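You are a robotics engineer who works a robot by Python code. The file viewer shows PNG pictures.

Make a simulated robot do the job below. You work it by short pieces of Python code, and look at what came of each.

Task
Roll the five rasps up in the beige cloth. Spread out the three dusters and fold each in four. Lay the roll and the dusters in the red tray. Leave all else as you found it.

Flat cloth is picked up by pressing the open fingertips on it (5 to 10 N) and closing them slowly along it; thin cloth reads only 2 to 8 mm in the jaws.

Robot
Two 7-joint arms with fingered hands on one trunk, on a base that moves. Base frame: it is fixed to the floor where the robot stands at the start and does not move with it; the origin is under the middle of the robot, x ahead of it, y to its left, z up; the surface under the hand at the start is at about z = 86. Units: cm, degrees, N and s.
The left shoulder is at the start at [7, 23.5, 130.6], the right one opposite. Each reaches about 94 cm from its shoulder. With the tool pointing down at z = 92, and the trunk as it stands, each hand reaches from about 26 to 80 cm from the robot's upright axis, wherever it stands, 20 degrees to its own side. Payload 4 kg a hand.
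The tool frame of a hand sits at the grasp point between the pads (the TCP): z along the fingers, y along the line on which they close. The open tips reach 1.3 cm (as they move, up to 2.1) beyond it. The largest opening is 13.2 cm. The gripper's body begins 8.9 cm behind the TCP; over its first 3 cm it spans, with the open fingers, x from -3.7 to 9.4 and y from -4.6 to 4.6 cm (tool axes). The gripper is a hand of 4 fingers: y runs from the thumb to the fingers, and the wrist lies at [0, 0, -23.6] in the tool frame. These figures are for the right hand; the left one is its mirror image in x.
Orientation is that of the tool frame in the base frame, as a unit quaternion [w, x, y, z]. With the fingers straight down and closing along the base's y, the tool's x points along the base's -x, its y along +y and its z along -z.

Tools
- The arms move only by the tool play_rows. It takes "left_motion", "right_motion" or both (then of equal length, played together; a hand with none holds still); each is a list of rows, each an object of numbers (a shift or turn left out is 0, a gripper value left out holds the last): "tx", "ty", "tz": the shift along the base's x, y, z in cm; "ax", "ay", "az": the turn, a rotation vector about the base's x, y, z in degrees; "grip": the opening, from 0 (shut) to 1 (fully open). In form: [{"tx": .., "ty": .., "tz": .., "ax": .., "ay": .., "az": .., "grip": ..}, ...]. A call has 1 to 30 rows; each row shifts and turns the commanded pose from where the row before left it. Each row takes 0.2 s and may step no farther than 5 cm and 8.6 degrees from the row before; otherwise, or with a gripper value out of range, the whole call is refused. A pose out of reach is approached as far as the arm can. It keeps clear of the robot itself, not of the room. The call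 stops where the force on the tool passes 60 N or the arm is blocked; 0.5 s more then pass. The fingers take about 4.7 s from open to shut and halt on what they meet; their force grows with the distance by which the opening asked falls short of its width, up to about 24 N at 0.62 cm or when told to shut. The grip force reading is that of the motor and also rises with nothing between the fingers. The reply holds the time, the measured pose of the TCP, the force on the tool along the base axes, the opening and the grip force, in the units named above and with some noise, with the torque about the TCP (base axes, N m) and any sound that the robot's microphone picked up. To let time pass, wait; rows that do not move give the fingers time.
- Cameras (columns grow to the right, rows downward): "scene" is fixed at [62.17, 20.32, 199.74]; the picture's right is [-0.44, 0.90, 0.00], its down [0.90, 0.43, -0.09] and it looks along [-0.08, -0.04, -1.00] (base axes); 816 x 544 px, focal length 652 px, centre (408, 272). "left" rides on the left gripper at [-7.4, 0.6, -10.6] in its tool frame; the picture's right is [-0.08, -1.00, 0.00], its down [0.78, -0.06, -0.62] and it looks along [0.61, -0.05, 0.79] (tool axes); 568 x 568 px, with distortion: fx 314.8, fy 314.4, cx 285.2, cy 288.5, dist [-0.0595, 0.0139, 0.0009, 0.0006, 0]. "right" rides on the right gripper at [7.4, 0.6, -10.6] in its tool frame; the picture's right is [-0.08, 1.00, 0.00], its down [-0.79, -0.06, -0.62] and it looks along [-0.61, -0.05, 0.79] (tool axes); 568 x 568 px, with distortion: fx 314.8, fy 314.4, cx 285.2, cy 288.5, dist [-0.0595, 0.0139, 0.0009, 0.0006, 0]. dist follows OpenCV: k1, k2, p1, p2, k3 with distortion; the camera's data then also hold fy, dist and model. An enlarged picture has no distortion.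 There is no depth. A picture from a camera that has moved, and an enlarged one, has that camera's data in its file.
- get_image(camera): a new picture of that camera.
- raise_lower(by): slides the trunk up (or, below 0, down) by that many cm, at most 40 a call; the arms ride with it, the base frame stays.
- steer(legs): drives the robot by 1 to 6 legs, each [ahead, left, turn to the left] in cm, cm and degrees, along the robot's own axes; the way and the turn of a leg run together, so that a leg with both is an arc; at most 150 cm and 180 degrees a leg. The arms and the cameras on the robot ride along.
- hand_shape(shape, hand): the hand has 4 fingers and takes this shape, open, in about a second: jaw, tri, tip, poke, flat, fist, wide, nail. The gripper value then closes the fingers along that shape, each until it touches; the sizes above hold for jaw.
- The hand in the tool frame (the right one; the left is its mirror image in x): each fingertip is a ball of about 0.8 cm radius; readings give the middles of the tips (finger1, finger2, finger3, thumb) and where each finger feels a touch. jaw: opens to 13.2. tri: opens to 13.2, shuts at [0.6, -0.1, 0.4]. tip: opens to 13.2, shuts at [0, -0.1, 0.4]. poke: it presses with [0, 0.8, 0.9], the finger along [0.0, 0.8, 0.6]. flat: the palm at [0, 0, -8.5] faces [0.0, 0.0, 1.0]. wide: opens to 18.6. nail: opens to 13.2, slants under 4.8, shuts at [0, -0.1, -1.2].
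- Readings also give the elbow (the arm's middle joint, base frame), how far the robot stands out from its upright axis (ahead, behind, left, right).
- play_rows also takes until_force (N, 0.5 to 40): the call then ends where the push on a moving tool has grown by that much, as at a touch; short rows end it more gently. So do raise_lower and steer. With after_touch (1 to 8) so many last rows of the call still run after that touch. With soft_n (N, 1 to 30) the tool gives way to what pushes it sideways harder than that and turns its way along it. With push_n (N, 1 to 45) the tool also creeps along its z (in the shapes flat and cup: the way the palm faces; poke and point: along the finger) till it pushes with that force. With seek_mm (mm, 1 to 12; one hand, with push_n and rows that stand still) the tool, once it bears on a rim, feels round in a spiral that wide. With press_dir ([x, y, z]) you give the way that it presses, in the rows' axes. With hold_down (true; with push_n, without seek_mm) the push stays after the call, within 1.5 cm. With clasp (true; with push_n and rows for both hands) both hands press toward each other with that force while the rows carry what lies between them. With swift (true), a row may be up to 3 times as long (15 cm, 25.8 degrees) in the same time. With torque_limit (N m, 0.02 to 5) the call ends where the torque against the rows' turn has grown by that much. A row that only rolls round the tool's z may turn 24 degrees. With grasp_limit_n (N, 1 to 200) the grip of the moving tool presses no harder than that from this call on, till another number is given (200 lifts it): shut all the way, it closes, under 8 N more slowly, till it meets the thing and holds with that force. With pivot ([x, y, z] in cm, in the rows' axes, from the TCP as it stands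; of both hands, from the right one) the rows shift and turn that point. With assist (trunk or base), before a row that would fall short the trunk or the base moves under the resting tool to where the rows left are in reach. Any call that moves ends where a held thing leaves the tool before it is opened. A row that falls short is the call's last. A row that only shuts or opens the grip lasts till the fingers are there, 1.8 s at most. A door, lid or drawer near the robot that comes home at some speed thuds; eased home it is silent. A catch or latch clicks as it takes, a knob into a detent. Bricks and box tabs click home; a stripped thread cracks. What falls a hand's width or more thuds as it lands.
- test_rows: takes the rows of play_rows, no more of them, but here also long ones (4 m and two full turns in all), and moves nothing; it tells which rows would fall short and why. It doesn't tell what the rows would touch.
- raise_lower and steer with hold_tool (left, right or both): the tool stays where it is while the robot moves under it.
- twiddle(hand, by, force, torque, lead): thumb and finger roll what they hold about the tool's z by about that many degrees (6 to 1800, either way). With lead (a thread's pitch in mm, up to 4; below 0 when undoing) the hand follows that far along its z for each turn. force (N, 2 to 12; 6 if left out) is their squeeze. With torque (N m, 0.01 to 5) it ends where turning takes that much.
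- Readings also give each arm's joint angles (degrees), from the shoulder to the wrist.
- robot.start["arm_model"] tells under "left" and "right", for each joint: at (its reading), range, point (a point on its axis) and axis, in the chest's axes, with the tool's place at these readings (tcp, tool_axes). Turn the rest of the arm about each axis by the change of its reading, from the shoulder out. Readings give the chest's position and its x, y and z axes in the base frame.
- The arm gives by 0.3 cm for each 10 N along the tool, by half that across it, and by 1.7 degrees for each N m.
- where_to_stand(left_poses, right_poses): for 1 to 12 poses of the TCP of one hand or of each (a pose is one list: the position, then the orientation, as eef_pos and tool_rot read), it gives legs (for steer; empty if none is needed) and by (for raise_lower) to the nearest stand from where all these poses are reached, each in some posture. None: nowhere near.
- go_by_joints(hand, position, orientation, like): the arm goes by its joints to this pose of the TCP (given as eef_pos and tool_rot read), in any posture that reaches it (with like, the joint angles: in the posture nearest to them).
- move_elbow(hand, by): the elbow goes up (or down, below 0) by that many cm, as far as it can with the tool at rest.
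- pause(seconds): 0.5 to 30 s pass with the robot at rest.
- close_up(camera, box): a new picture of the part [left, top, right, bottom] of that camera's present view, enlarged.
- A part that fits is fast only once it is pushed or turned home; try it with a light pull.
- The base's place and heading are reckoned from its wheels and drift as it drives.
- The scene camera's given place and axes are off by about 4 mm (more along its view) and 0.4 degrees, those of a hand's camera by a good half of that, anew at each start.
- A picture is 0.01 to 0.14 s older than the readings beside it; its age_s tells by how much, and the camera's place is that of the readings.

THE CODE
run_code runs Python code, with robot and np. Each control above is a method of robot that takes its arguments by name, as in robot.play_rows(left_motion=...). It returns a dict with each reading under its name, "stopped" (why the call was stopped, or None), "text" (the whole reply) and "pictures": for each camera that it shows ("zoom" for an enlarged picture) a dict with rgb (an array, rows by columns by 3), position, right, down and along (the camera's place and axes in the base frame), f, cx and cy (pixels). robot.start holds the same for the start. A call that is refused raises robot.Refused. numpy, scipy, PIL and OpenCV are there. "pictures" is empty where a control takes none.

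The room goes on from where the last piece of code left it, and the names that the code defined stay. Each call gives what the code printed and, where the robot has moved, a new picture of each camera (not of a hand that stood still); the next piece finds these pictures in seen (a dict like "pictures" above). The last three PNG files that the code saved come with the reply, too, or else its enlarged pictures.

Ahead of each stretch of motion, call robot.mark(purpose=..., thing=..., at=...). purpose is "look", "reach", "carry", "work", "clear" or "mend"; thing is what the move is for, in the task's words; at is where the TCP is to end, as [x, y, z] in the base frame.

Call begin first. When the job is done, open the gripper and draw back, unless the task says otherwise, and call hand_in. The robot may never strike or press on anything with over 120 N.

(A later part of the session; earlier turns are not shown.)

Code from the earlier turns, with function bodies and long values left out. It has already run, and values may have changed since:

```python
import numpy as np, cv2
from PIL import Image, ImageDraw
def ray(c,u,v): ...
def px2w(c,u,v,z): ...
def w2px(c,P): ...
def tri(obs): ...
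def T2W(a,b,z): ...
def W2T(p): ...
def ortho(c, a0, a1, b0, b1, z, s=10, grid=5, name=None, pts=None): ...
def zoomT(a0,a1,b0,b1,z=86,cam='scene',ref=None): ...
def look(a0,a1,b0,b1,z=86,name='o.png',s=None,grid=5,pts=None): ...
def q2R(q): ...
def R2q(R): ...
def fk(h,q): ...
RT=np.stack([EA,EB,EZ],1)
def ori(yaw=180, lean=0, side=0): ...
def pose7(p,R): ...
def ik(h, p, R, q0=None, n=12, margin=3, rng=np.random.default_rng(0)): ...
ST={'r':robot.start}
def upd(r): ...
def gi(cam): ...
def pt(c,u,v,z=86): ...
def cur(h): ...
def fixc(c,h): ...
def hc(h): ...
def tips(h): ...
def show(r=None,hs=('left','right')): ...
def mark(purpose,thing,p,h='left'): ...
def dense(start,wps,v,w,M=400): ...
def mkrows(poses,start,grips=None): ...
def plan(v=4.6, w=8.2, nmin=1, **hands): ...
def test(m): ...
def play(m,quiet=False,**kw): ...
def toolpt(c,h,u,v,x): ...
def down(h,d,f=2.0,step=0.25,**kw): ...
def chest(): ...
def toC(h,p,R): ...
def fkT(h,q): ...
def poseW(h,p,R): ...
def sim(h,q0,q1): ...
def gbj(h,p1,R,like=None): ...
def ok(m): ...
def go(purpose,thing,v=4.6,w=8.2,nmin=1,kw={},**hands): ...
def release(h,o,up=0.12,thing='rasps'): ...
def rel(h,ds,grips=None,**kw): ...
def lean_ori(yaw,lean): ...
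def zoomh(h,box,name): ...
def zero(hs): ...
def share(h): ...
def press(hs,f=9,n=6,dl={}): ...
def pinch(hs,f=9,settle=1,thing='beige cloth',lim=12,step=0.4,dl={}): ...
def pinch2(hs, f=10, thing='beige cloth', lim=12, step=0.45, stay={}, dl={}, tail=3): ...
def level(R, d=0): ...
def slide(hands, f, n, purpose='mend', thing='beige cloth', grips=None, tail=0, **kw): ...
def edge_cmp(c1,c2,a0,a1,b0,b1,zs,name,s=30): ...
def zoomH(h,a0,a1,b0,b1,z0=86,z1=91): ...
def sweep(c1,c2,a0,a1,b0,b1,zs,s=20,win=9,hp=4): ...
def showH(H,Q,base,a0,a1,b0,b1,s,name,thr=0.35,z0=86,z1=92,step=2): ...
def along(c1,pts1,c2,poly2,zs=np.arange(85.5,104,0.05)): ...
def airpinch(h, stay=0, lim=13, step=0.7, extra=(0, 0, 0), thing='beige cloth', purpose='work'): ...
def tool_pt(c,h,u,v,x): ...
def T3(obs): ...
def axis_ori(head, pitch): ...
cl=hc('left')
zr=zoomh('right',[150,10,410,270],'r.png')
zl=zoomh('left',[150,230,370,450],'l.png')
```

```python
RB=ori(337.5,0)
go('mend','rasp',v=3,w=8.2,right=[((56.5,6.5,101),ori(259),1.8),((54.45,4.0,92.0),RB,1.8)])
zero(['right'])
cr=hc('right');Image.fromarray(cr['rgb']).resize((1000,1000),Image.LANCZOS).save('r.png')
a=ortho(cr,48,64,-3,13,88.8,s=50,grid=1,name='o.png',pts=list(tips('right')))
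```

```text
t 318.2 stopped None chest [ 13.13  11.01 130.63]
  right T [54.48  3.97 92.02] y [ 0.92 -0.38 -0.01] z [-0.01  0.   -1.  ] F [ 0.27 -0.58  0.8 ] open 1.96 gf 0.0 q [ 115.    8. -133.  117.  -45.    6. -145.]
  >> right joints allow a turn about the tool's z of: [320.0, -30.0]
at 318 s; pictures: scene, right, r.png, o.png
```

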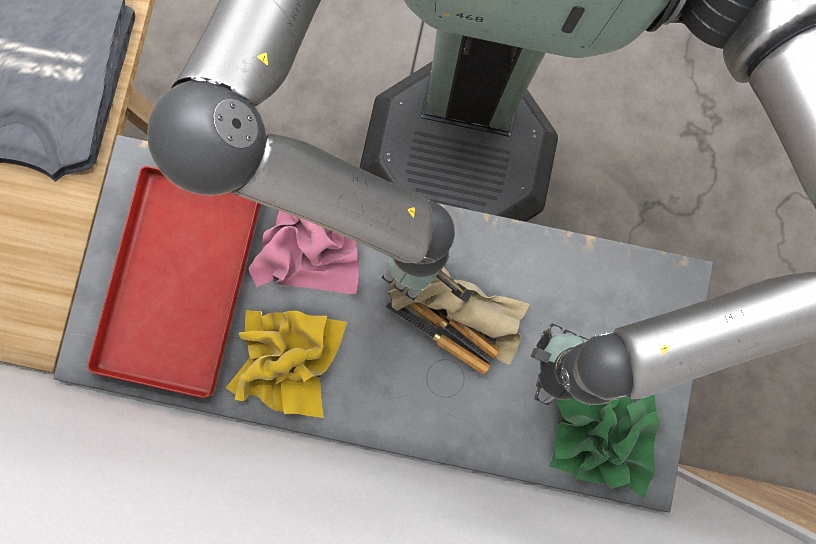

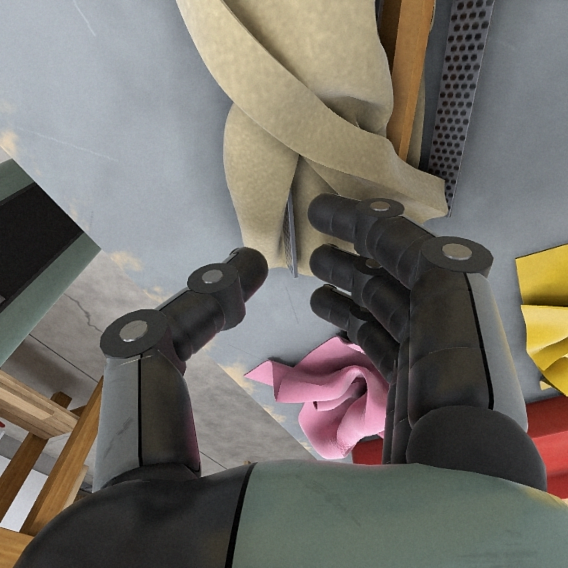

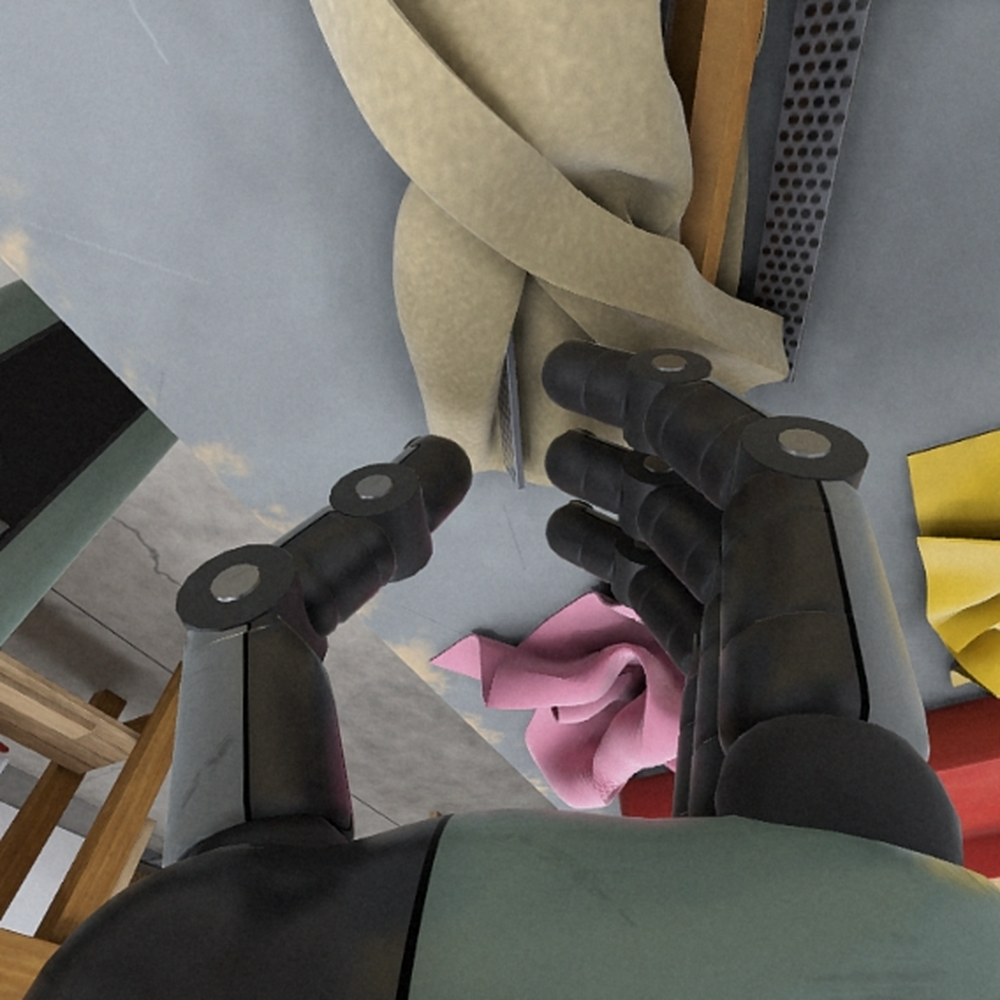

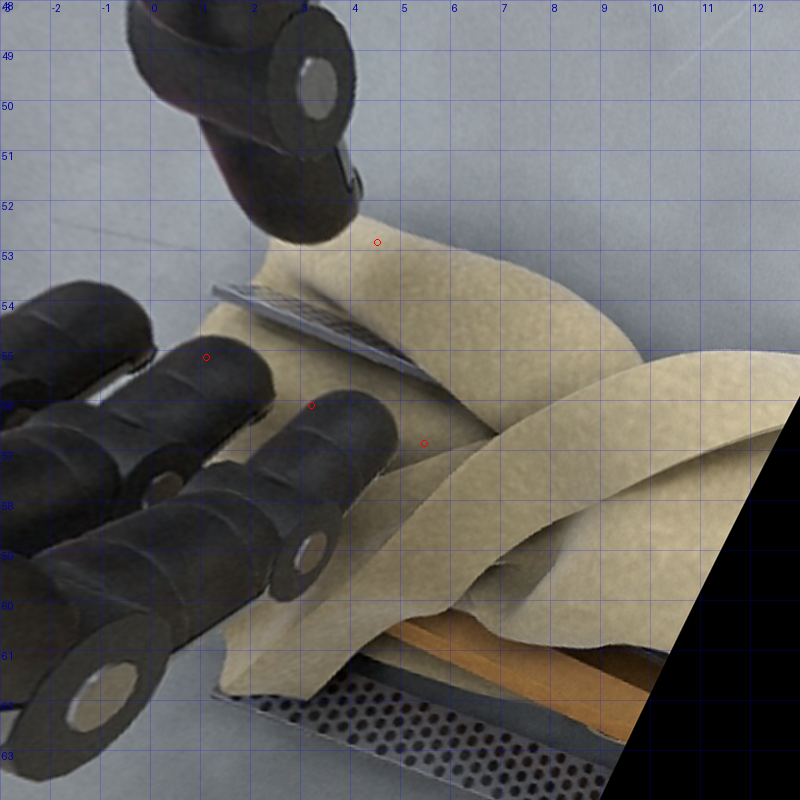

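```python
box=(50,64,-1,13)
z2=zoomH('right',*box);Image.fromarray(z2['rgb']).resize((1000,1000),Image.LANCZOS).save('r.png')
H,Q=sweep(zr,z2,*box,np.arange(85.8,92.5,0.05),s=30,win=9,hp=5)
showH(H,Q,ortho(zr,*box,88.5,s=30,grid=0),*box,30,'o.png',step=1,thr=0.3)
```

```text
at 318 s; pictures: r.png, o.png
```

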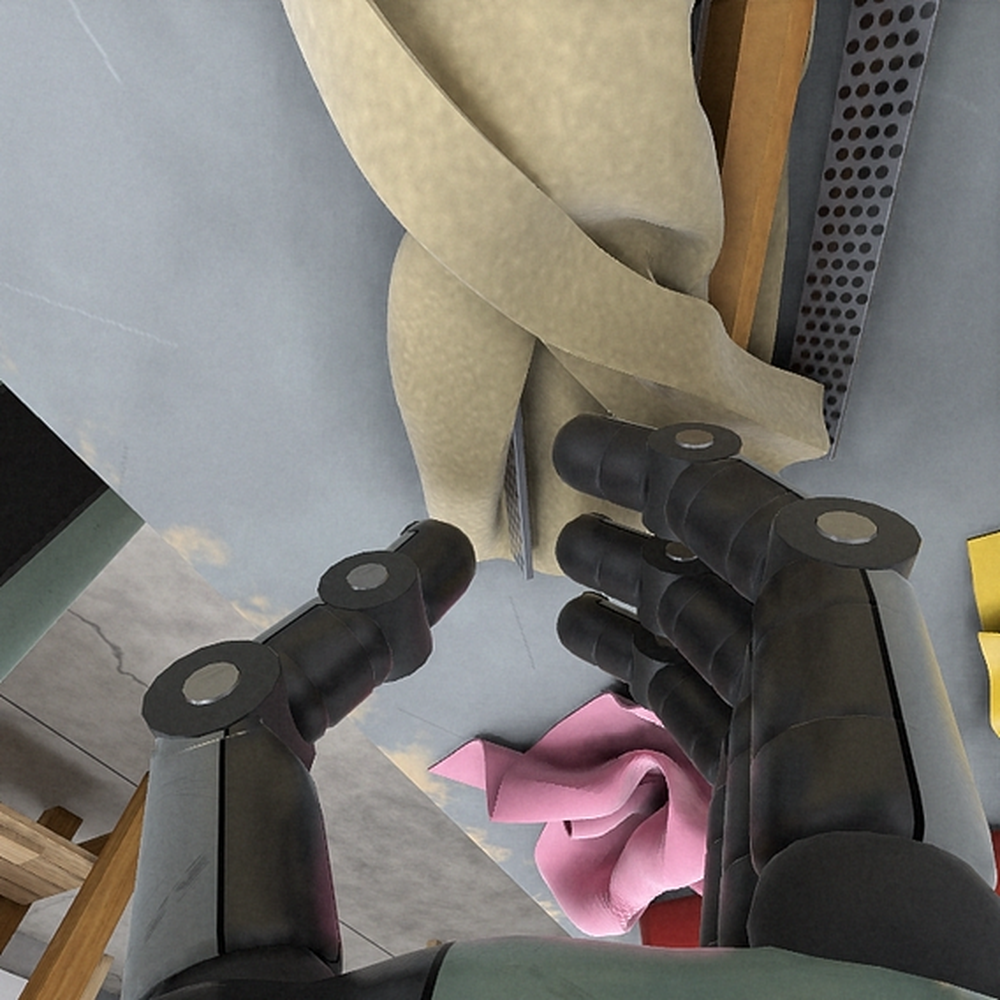

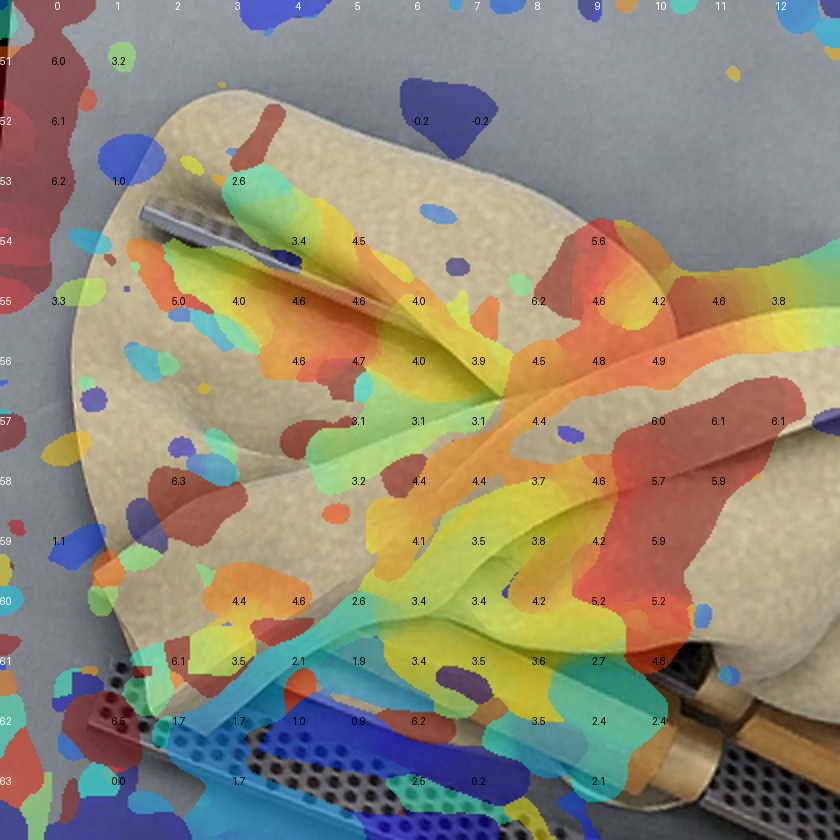

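```python
go('mend','beige cloth',v=3,w=8.2,right=[((57,4.2,95),ori(275),4.5),((59.2,4.4,94.5),ori(212),4.5)],left=[((57.5,22.5,94.5),ori(180),4.5)])
zero(['left','right'])
cr=hc('right');Image.fromarray(cr['rgb']).resize((1000,1000),Image.LANCZOS).save('r.png')
cl=hc('left');Image.fromarray(cl['rgb']).resize((1000,1000),Image.LANCZOS).save('l.png')
a=ortho(cl,50,70,8,30,88,s=45,grid=1,name='o.png',pts=list(tips('left')))
```

```text
t 322.3 stopped None chest [ 13.11  10.99 130.7 ]
  right T [59.17  4.31 94.5 ] y [-0.85 -0.53  0.  ] z [-0.   -0.01 -1.  ] F [-0.49  0.12  0.4 ] open 4.52 gf 0.1 q [ 105.   15. -116.  107.  -65.    7.  -31.]
  left T [57.44 22.55 94.5 ] y [-1. -0. -0.] z [ 0. -0. -1.] F [-0.65 -0.15 -0.1 ] open 4.45 gf 0.1 q [ 103.   30. -115.  118.  -68.    1.   -5.]
  >> left joints allow a turn about the tool's z of: [170.0, -180.0] | right joints allow a turn about the tool's z of: [210.0, -150.0]
at 322 s; pictures: scene, right, left, r.png, l.png, o.png
```

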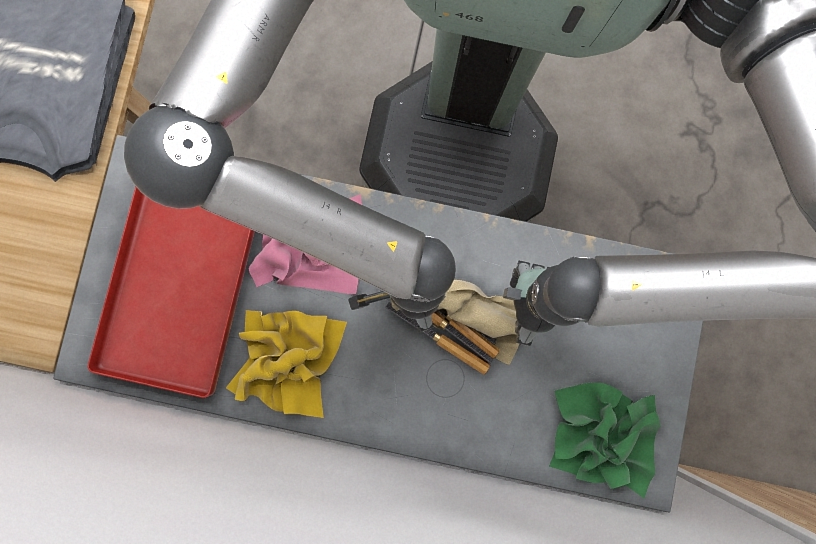

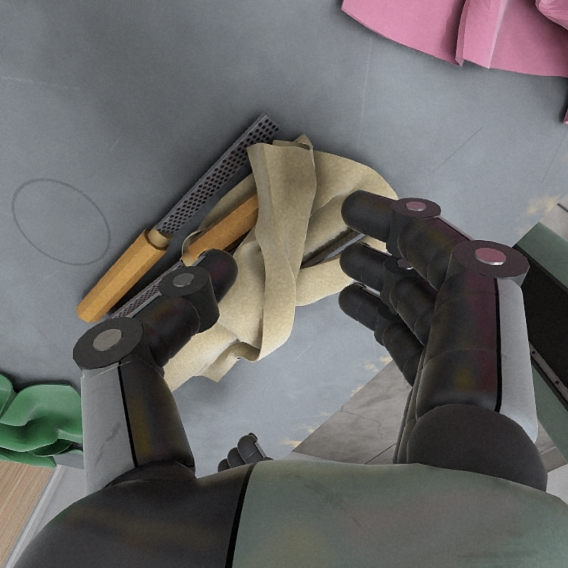

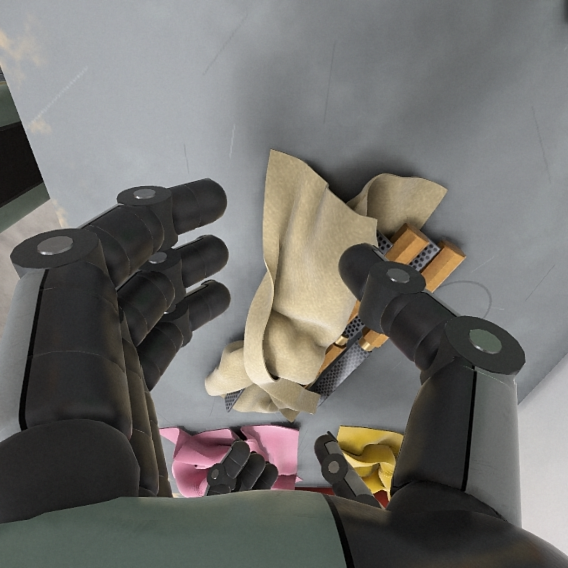

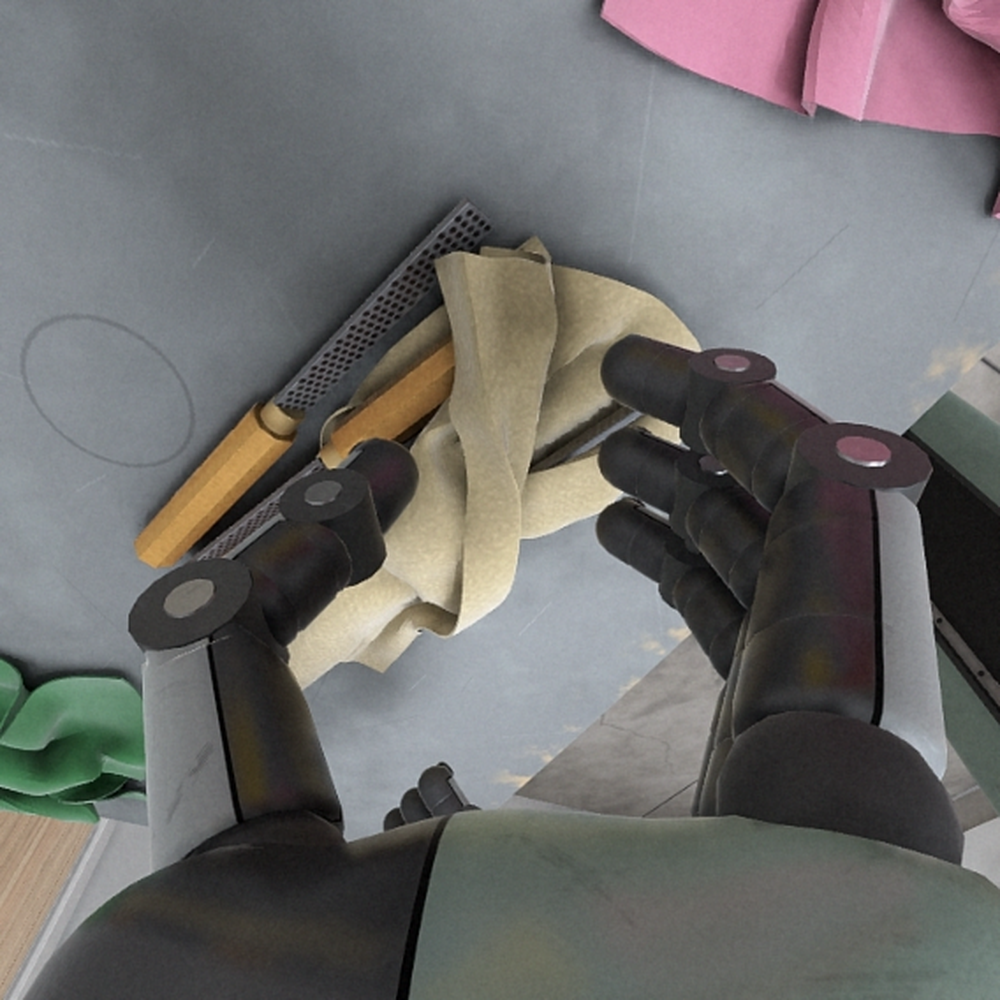

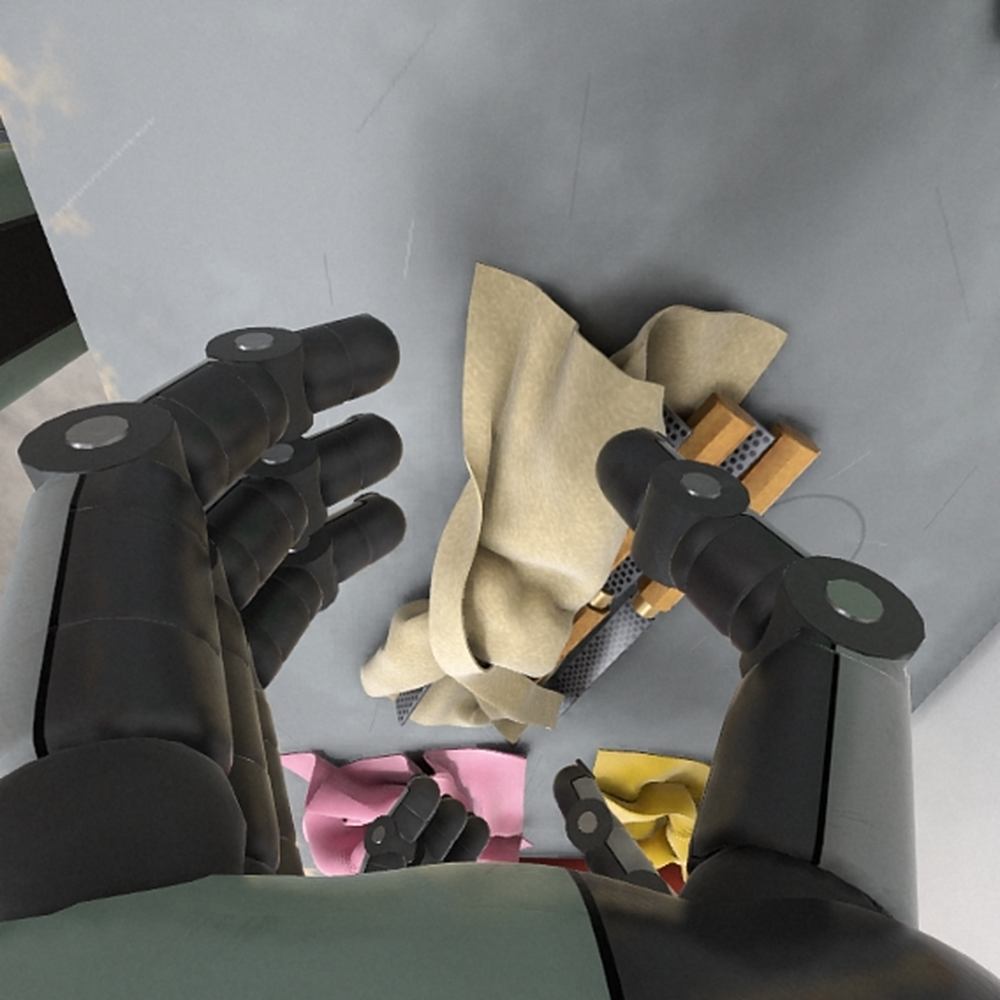

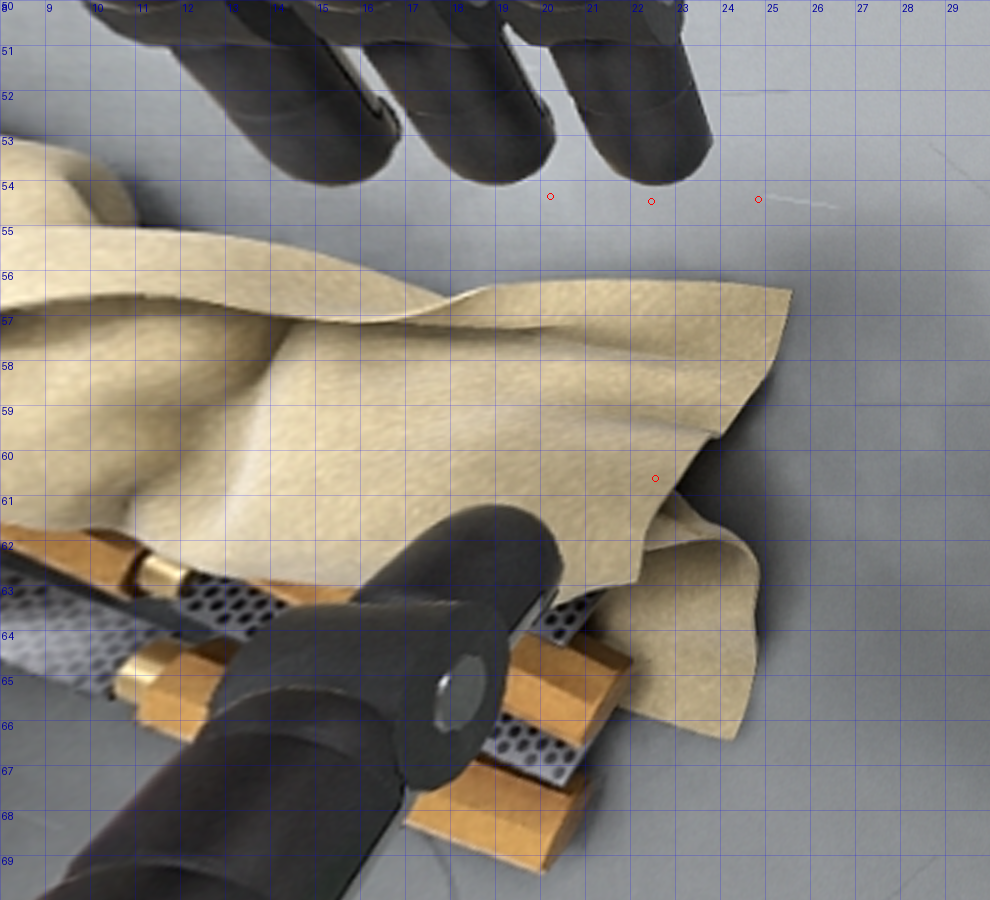

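```python
r=go('mend','beige cloth',v=1.5,w=5,kw=dict(until_force=3),left=[((58.0,22.6,91),ori(180),4.2),((58.0,22.6,87.7),ori(180),4.2)],right=[((57.6,8.0,93.3),ori(204),5.0),((57.5,8.3,90.55),ori(202),5.0)])
print(tips('left'),tips('right'))
def airpinch2(hs,lim=12,step=0.6,thing='beige cloth',purpose='work',stay={},extra={}):
    n=max(int(np.ceil((ST['r'][h+'_opening']-1.3)/step)) for h in hs);m={}
    for h in hs:
        o=ST['r'][h+'_opening'];R=q2R(ST['r'][h+'_tool_rot']);u=-R[:,1]*stay.get(h,0)/2
        g=list(np.linspace(o,1.3,n+1));rows=[];e=RT@np.array(extra.get(h,(0,0,0)),float)/(n+1)
        for i in range(1,n+1): d=u*(g[i-1]-g[i])+e;rows.append(dict(tx=float(d[0]),ty=float(d[1]),tz=float(d[2]),grip=float(g[i]/13.2)))
        d=u*1.0+e;rows+=[dict(tx=float(d[0]),ty=float(d[1]),tz=float(d[2]),grip=0),{'grip':0},{'grip':0}];m[h+'_motion']=rows
    mark(purpose,thing,cur(hs[0])[0],hs[0]);r=upd(robot.play_rows(**m,grasp_limit_n=lim));show(r,hs)
    for h in hs: print(h,r[h+'_fingertips'])
    return r
if not r['stopped']: airpinch2(['left','right'],lim=12,purpose='mend')
zoomh('left',[150,130,430,410],'l.png');zoomh('right',[150,130,430,410],'r.png')
```

```text
t 325.4 stopped None chest [ 13.13  11.   130.75]
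  left T [58.07 22.64 87.72] y [-1. -0. -0.] z [ 0.   -0.01 -1.  ] F [-0.19 -0.37 -0.1 ] open 4.23 gf 0.0 q [  96.   28. -120.  111.  -63.   -5.  -10.]
  right T [57.53  8.36 90.55] y [-0.93 -0.38  0.  ] z [-0. -0. -1.] F [-0.24  0.26  0.7 ] open 5.05 gf 0.0 q [  98.    9. -116.  104.  -65.    2.  -19.]
  >> left joints allow a turn about the tool's z of: [170.0, -180.0] | right joints allow a turn about the tool's z of: [190.0, -170.0]
[[55.16 24.92 87.27]
 [55.13 22.59 87.26]
 [55.16 20.39 87.19]
 [61.17 22.66 87.35]] [[55.28  4.97 90.08]
 [54.46  7.18 90.01]
 [53.6   9.12 90.04]
 [60.63  9.57 90.25]]
t 330.2 stopped None chest [ 13.1   11.   130.75]
  left T [58.06 22.63 87.76] y [-1. -0. -0.] z [ 0.   -0.01 -1.  ] F [-0.24 -0.15 -0.3 ] open 0.78 gf 11.5 q [  96.   28. -120.  111.  -63.   -5.  -10.]
  right T [57.51  8.36 90.58] y [-0.93 -0.38 -0.  ] z [ 0. -0. -1.] F [-0.51  0.43  0.7 ] open 0.39 gf 12.1 q [  98.    9. -116.  104.  -65.    2.  -19.]
  >> left_mean force: [-0.14, -0.32, -0.18] | right_mean force: [-0.47, 0.22, 0.65] | left joints allow a turn about the tool's z of: [170.0, -180.0] | right joints allow a turn about the tool's z of: [190.0, -170.0]
left [[-2.27, 0.61, 0.33], [0.07, 1.19, 0.5], [2.28, 0.72, 0.28], [0.07, -0.61, 0.03]]
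right [[2.3, 0.42, 0.29], [-0.06, 1.17, 0.7], [-2.26, 0.49, 0.32], [0.01, -0.54, 0.06]]
at 330 s; pictures: scene, right, left, l.png, r.png
```

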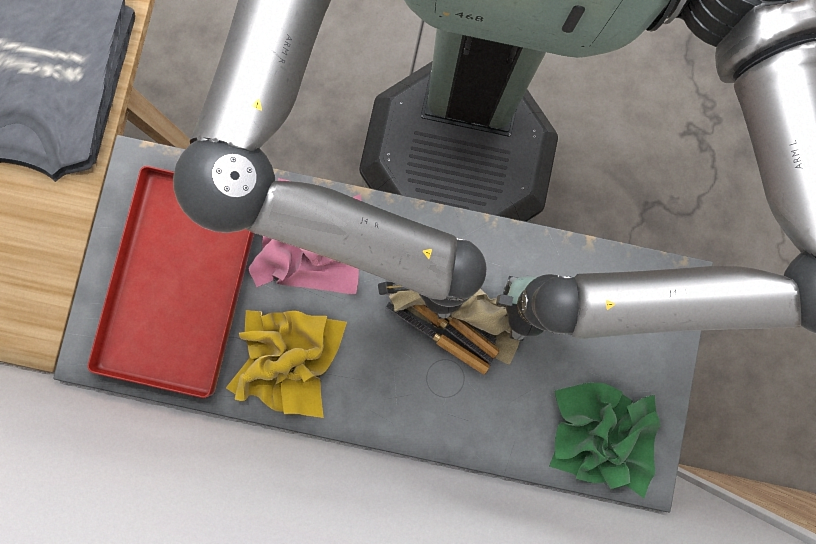

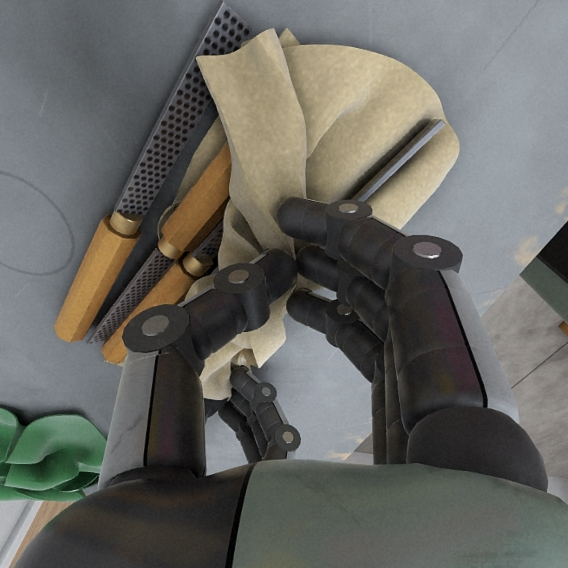

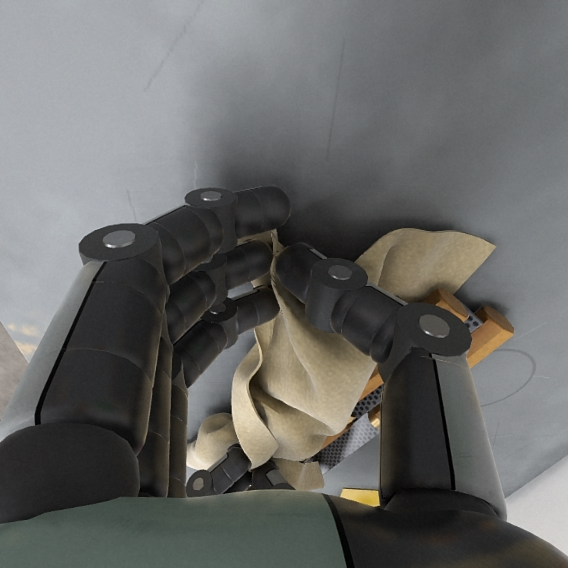

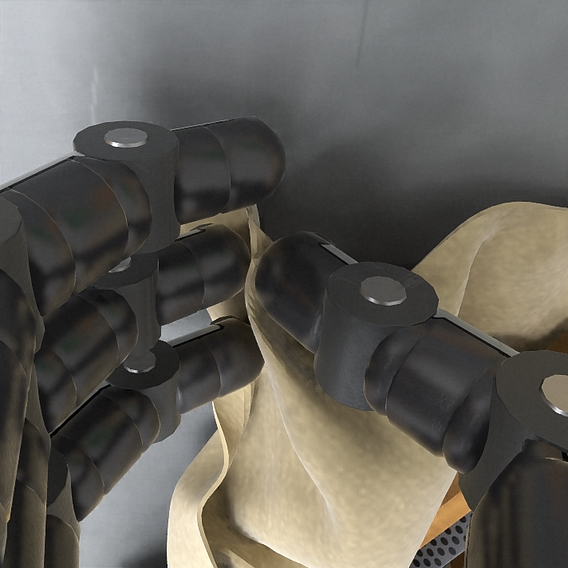

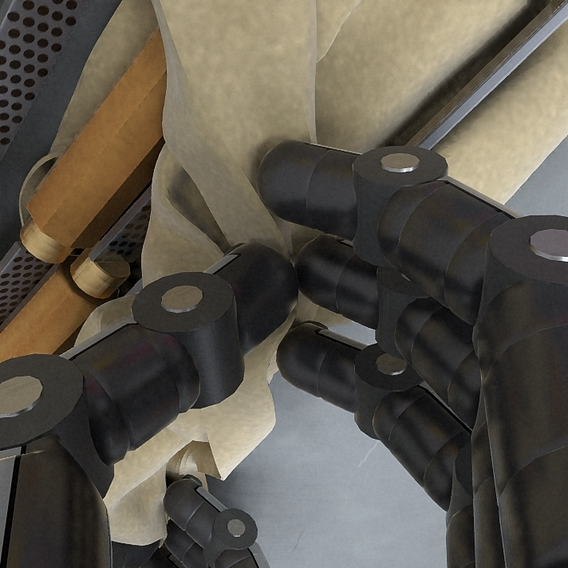

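```python
r=go('mend','beige cloth',v=1.2,w=4,left=[((57.5,22.0,97.5),ori(180))],right=[((57.2,7.8,97.5),ori(185))])
c,_=look(44,80,-6,30,z=88,name='o.png')
cr=hc('right');Image.fromarray(cr['rgb']).resize((1000,1000),Image.LANCZOS).save('r.png')
cl=hc('left');Image.fromarray(cl['rgb']).resize((1000,1000),Image.LANCZOS).save('l.png')
```

```text
t 332.9 stopped None chest [ 13.08  10.96 130.38]
  left T [57.58 21.96 97.42] y [-1. -0. -0.] z [ 0.  0. -1.] F [-0.21 -0.46 -0.5 ] open 0.49 gf 11.5 q [ 107.   30. -113.  119.  -70.    6.   -3.]
  right T [57.18  7.72 97.48] y [-1.   -0.09 -0.  ] z [ 0. -0. -1.] F [-0.07  0.12  0.3 ] open 0.14 gf 11.9 q [ 105.   13. -109.  109.  -71.    8.    0.]
  >> left joints allow a turn about the tool's z of: [170.0, -170.0] | right joints allow a turn about the tool's z of: [170.0, -180.0]
at 333 s; pictures: scene, right, left, o.png, r.png, l.png
```

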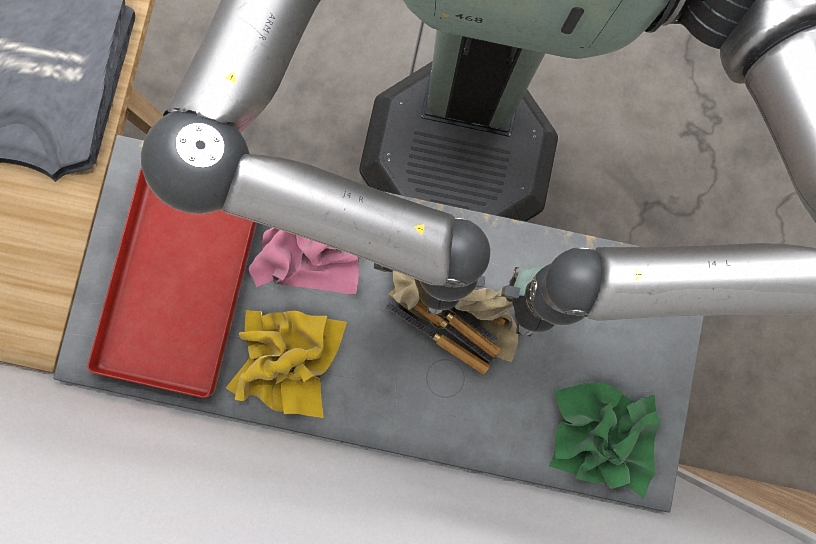

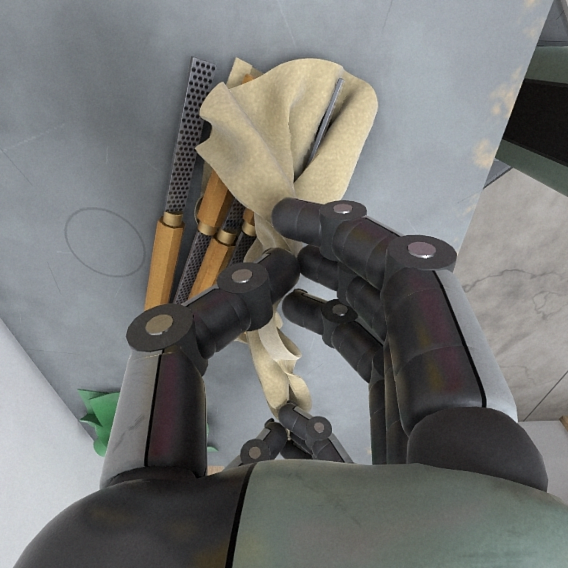

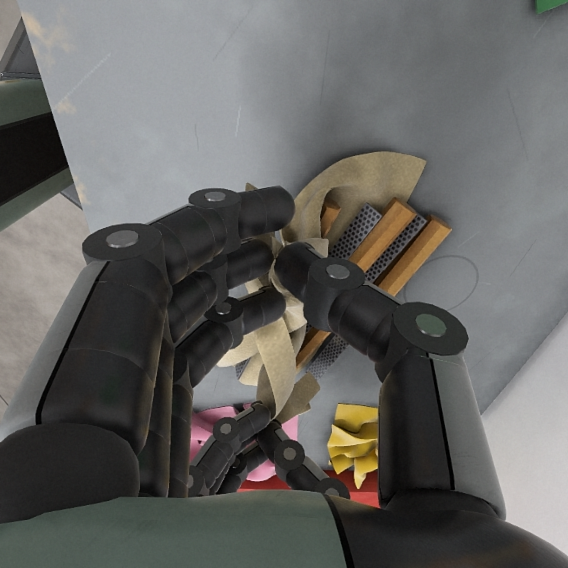

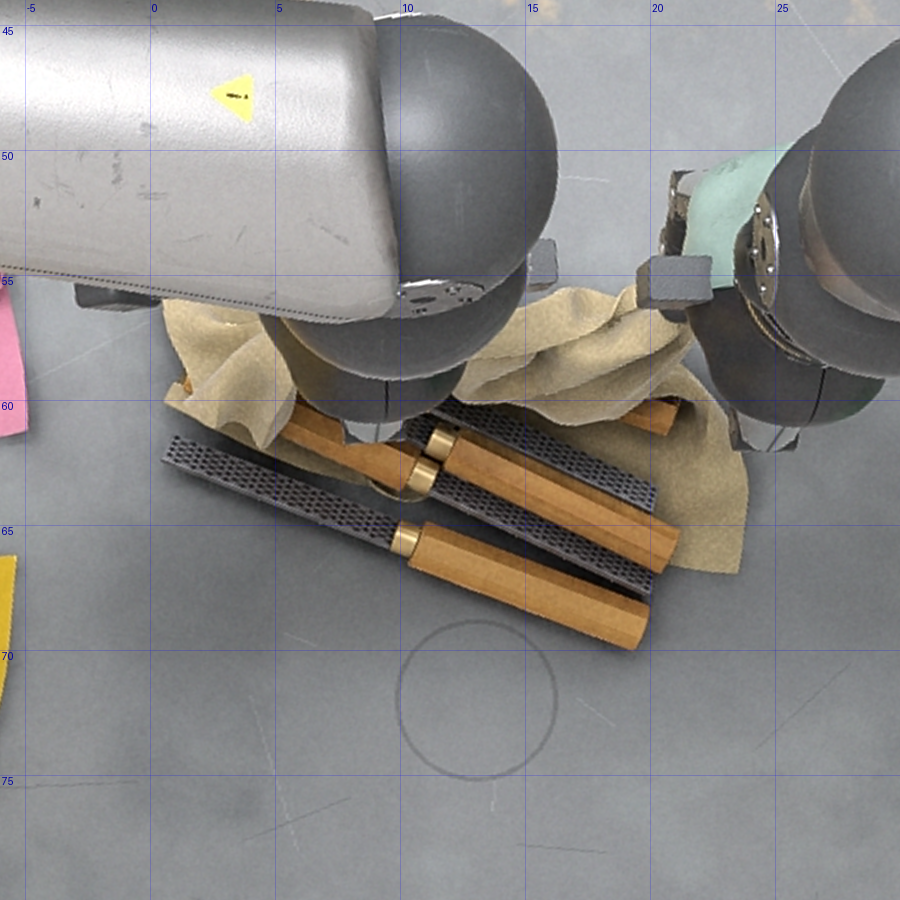

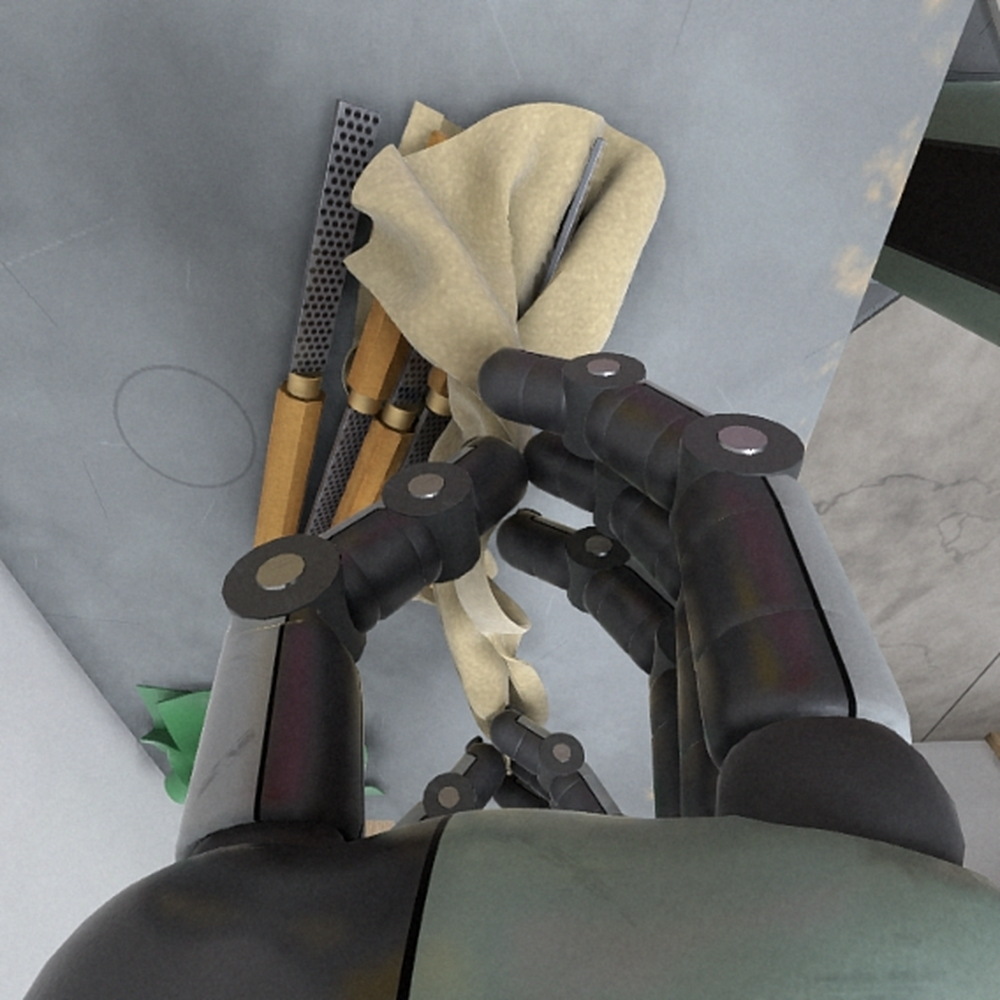

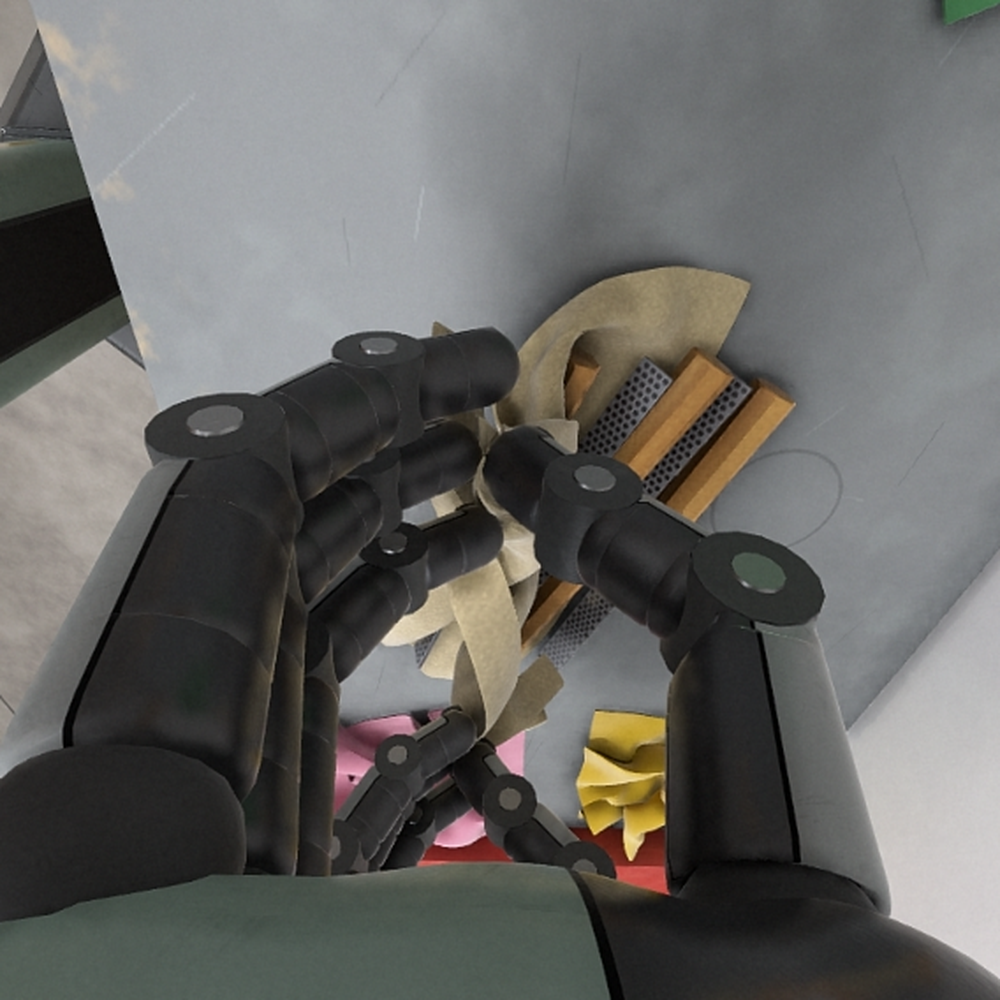

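```python
r=go('mend','beige cloth',v=1.2,w=4,left=[((58.3,20.0,106),ori(175))],right=[((56.0,6.0,106),ori(178))])
c,_=look(44,80,-6,30,z=88,name='o.png')
cr=hc('right');Image.fromarray(cr['rgb']).resize((1000,1000),Image.LANCZOS).save('r.png')
cl=hc('left');Image.fromarray(cl['rgb']).resize((1000,1000),Image.LANCZOS).save('l.png')
```

```text
t 335.5 stopped None chest [ 13.09  10.95 130.56]
  left T [ 58.29  19.96 105.99] y [-1.    0.09  0.  ] z [-0.  0. -1.] F [-0.14 -0.58 -1.1 ] open 0.49 gf 12.4 q [ 118.   27. -111.  118.  -72.   18.   -6.]
  right T [ 56.05   5.98 105.97] y [-1.    0.03 -0.  ] z [ 0.  0. -1.] F [ 0.17  0.27 -0.5 ] open 0.12 gf 11.9 q [ 118.   16. -109.  116.  -69.   20.   10.]
  >> left joints allow a turn about the tool's z of: [170.0, -180.0] | right joints allow a turn about the tool's z of: [160.0, -190.0]
at 336 s; pictures: scene, right, left, o.png, r.png, l.png
```

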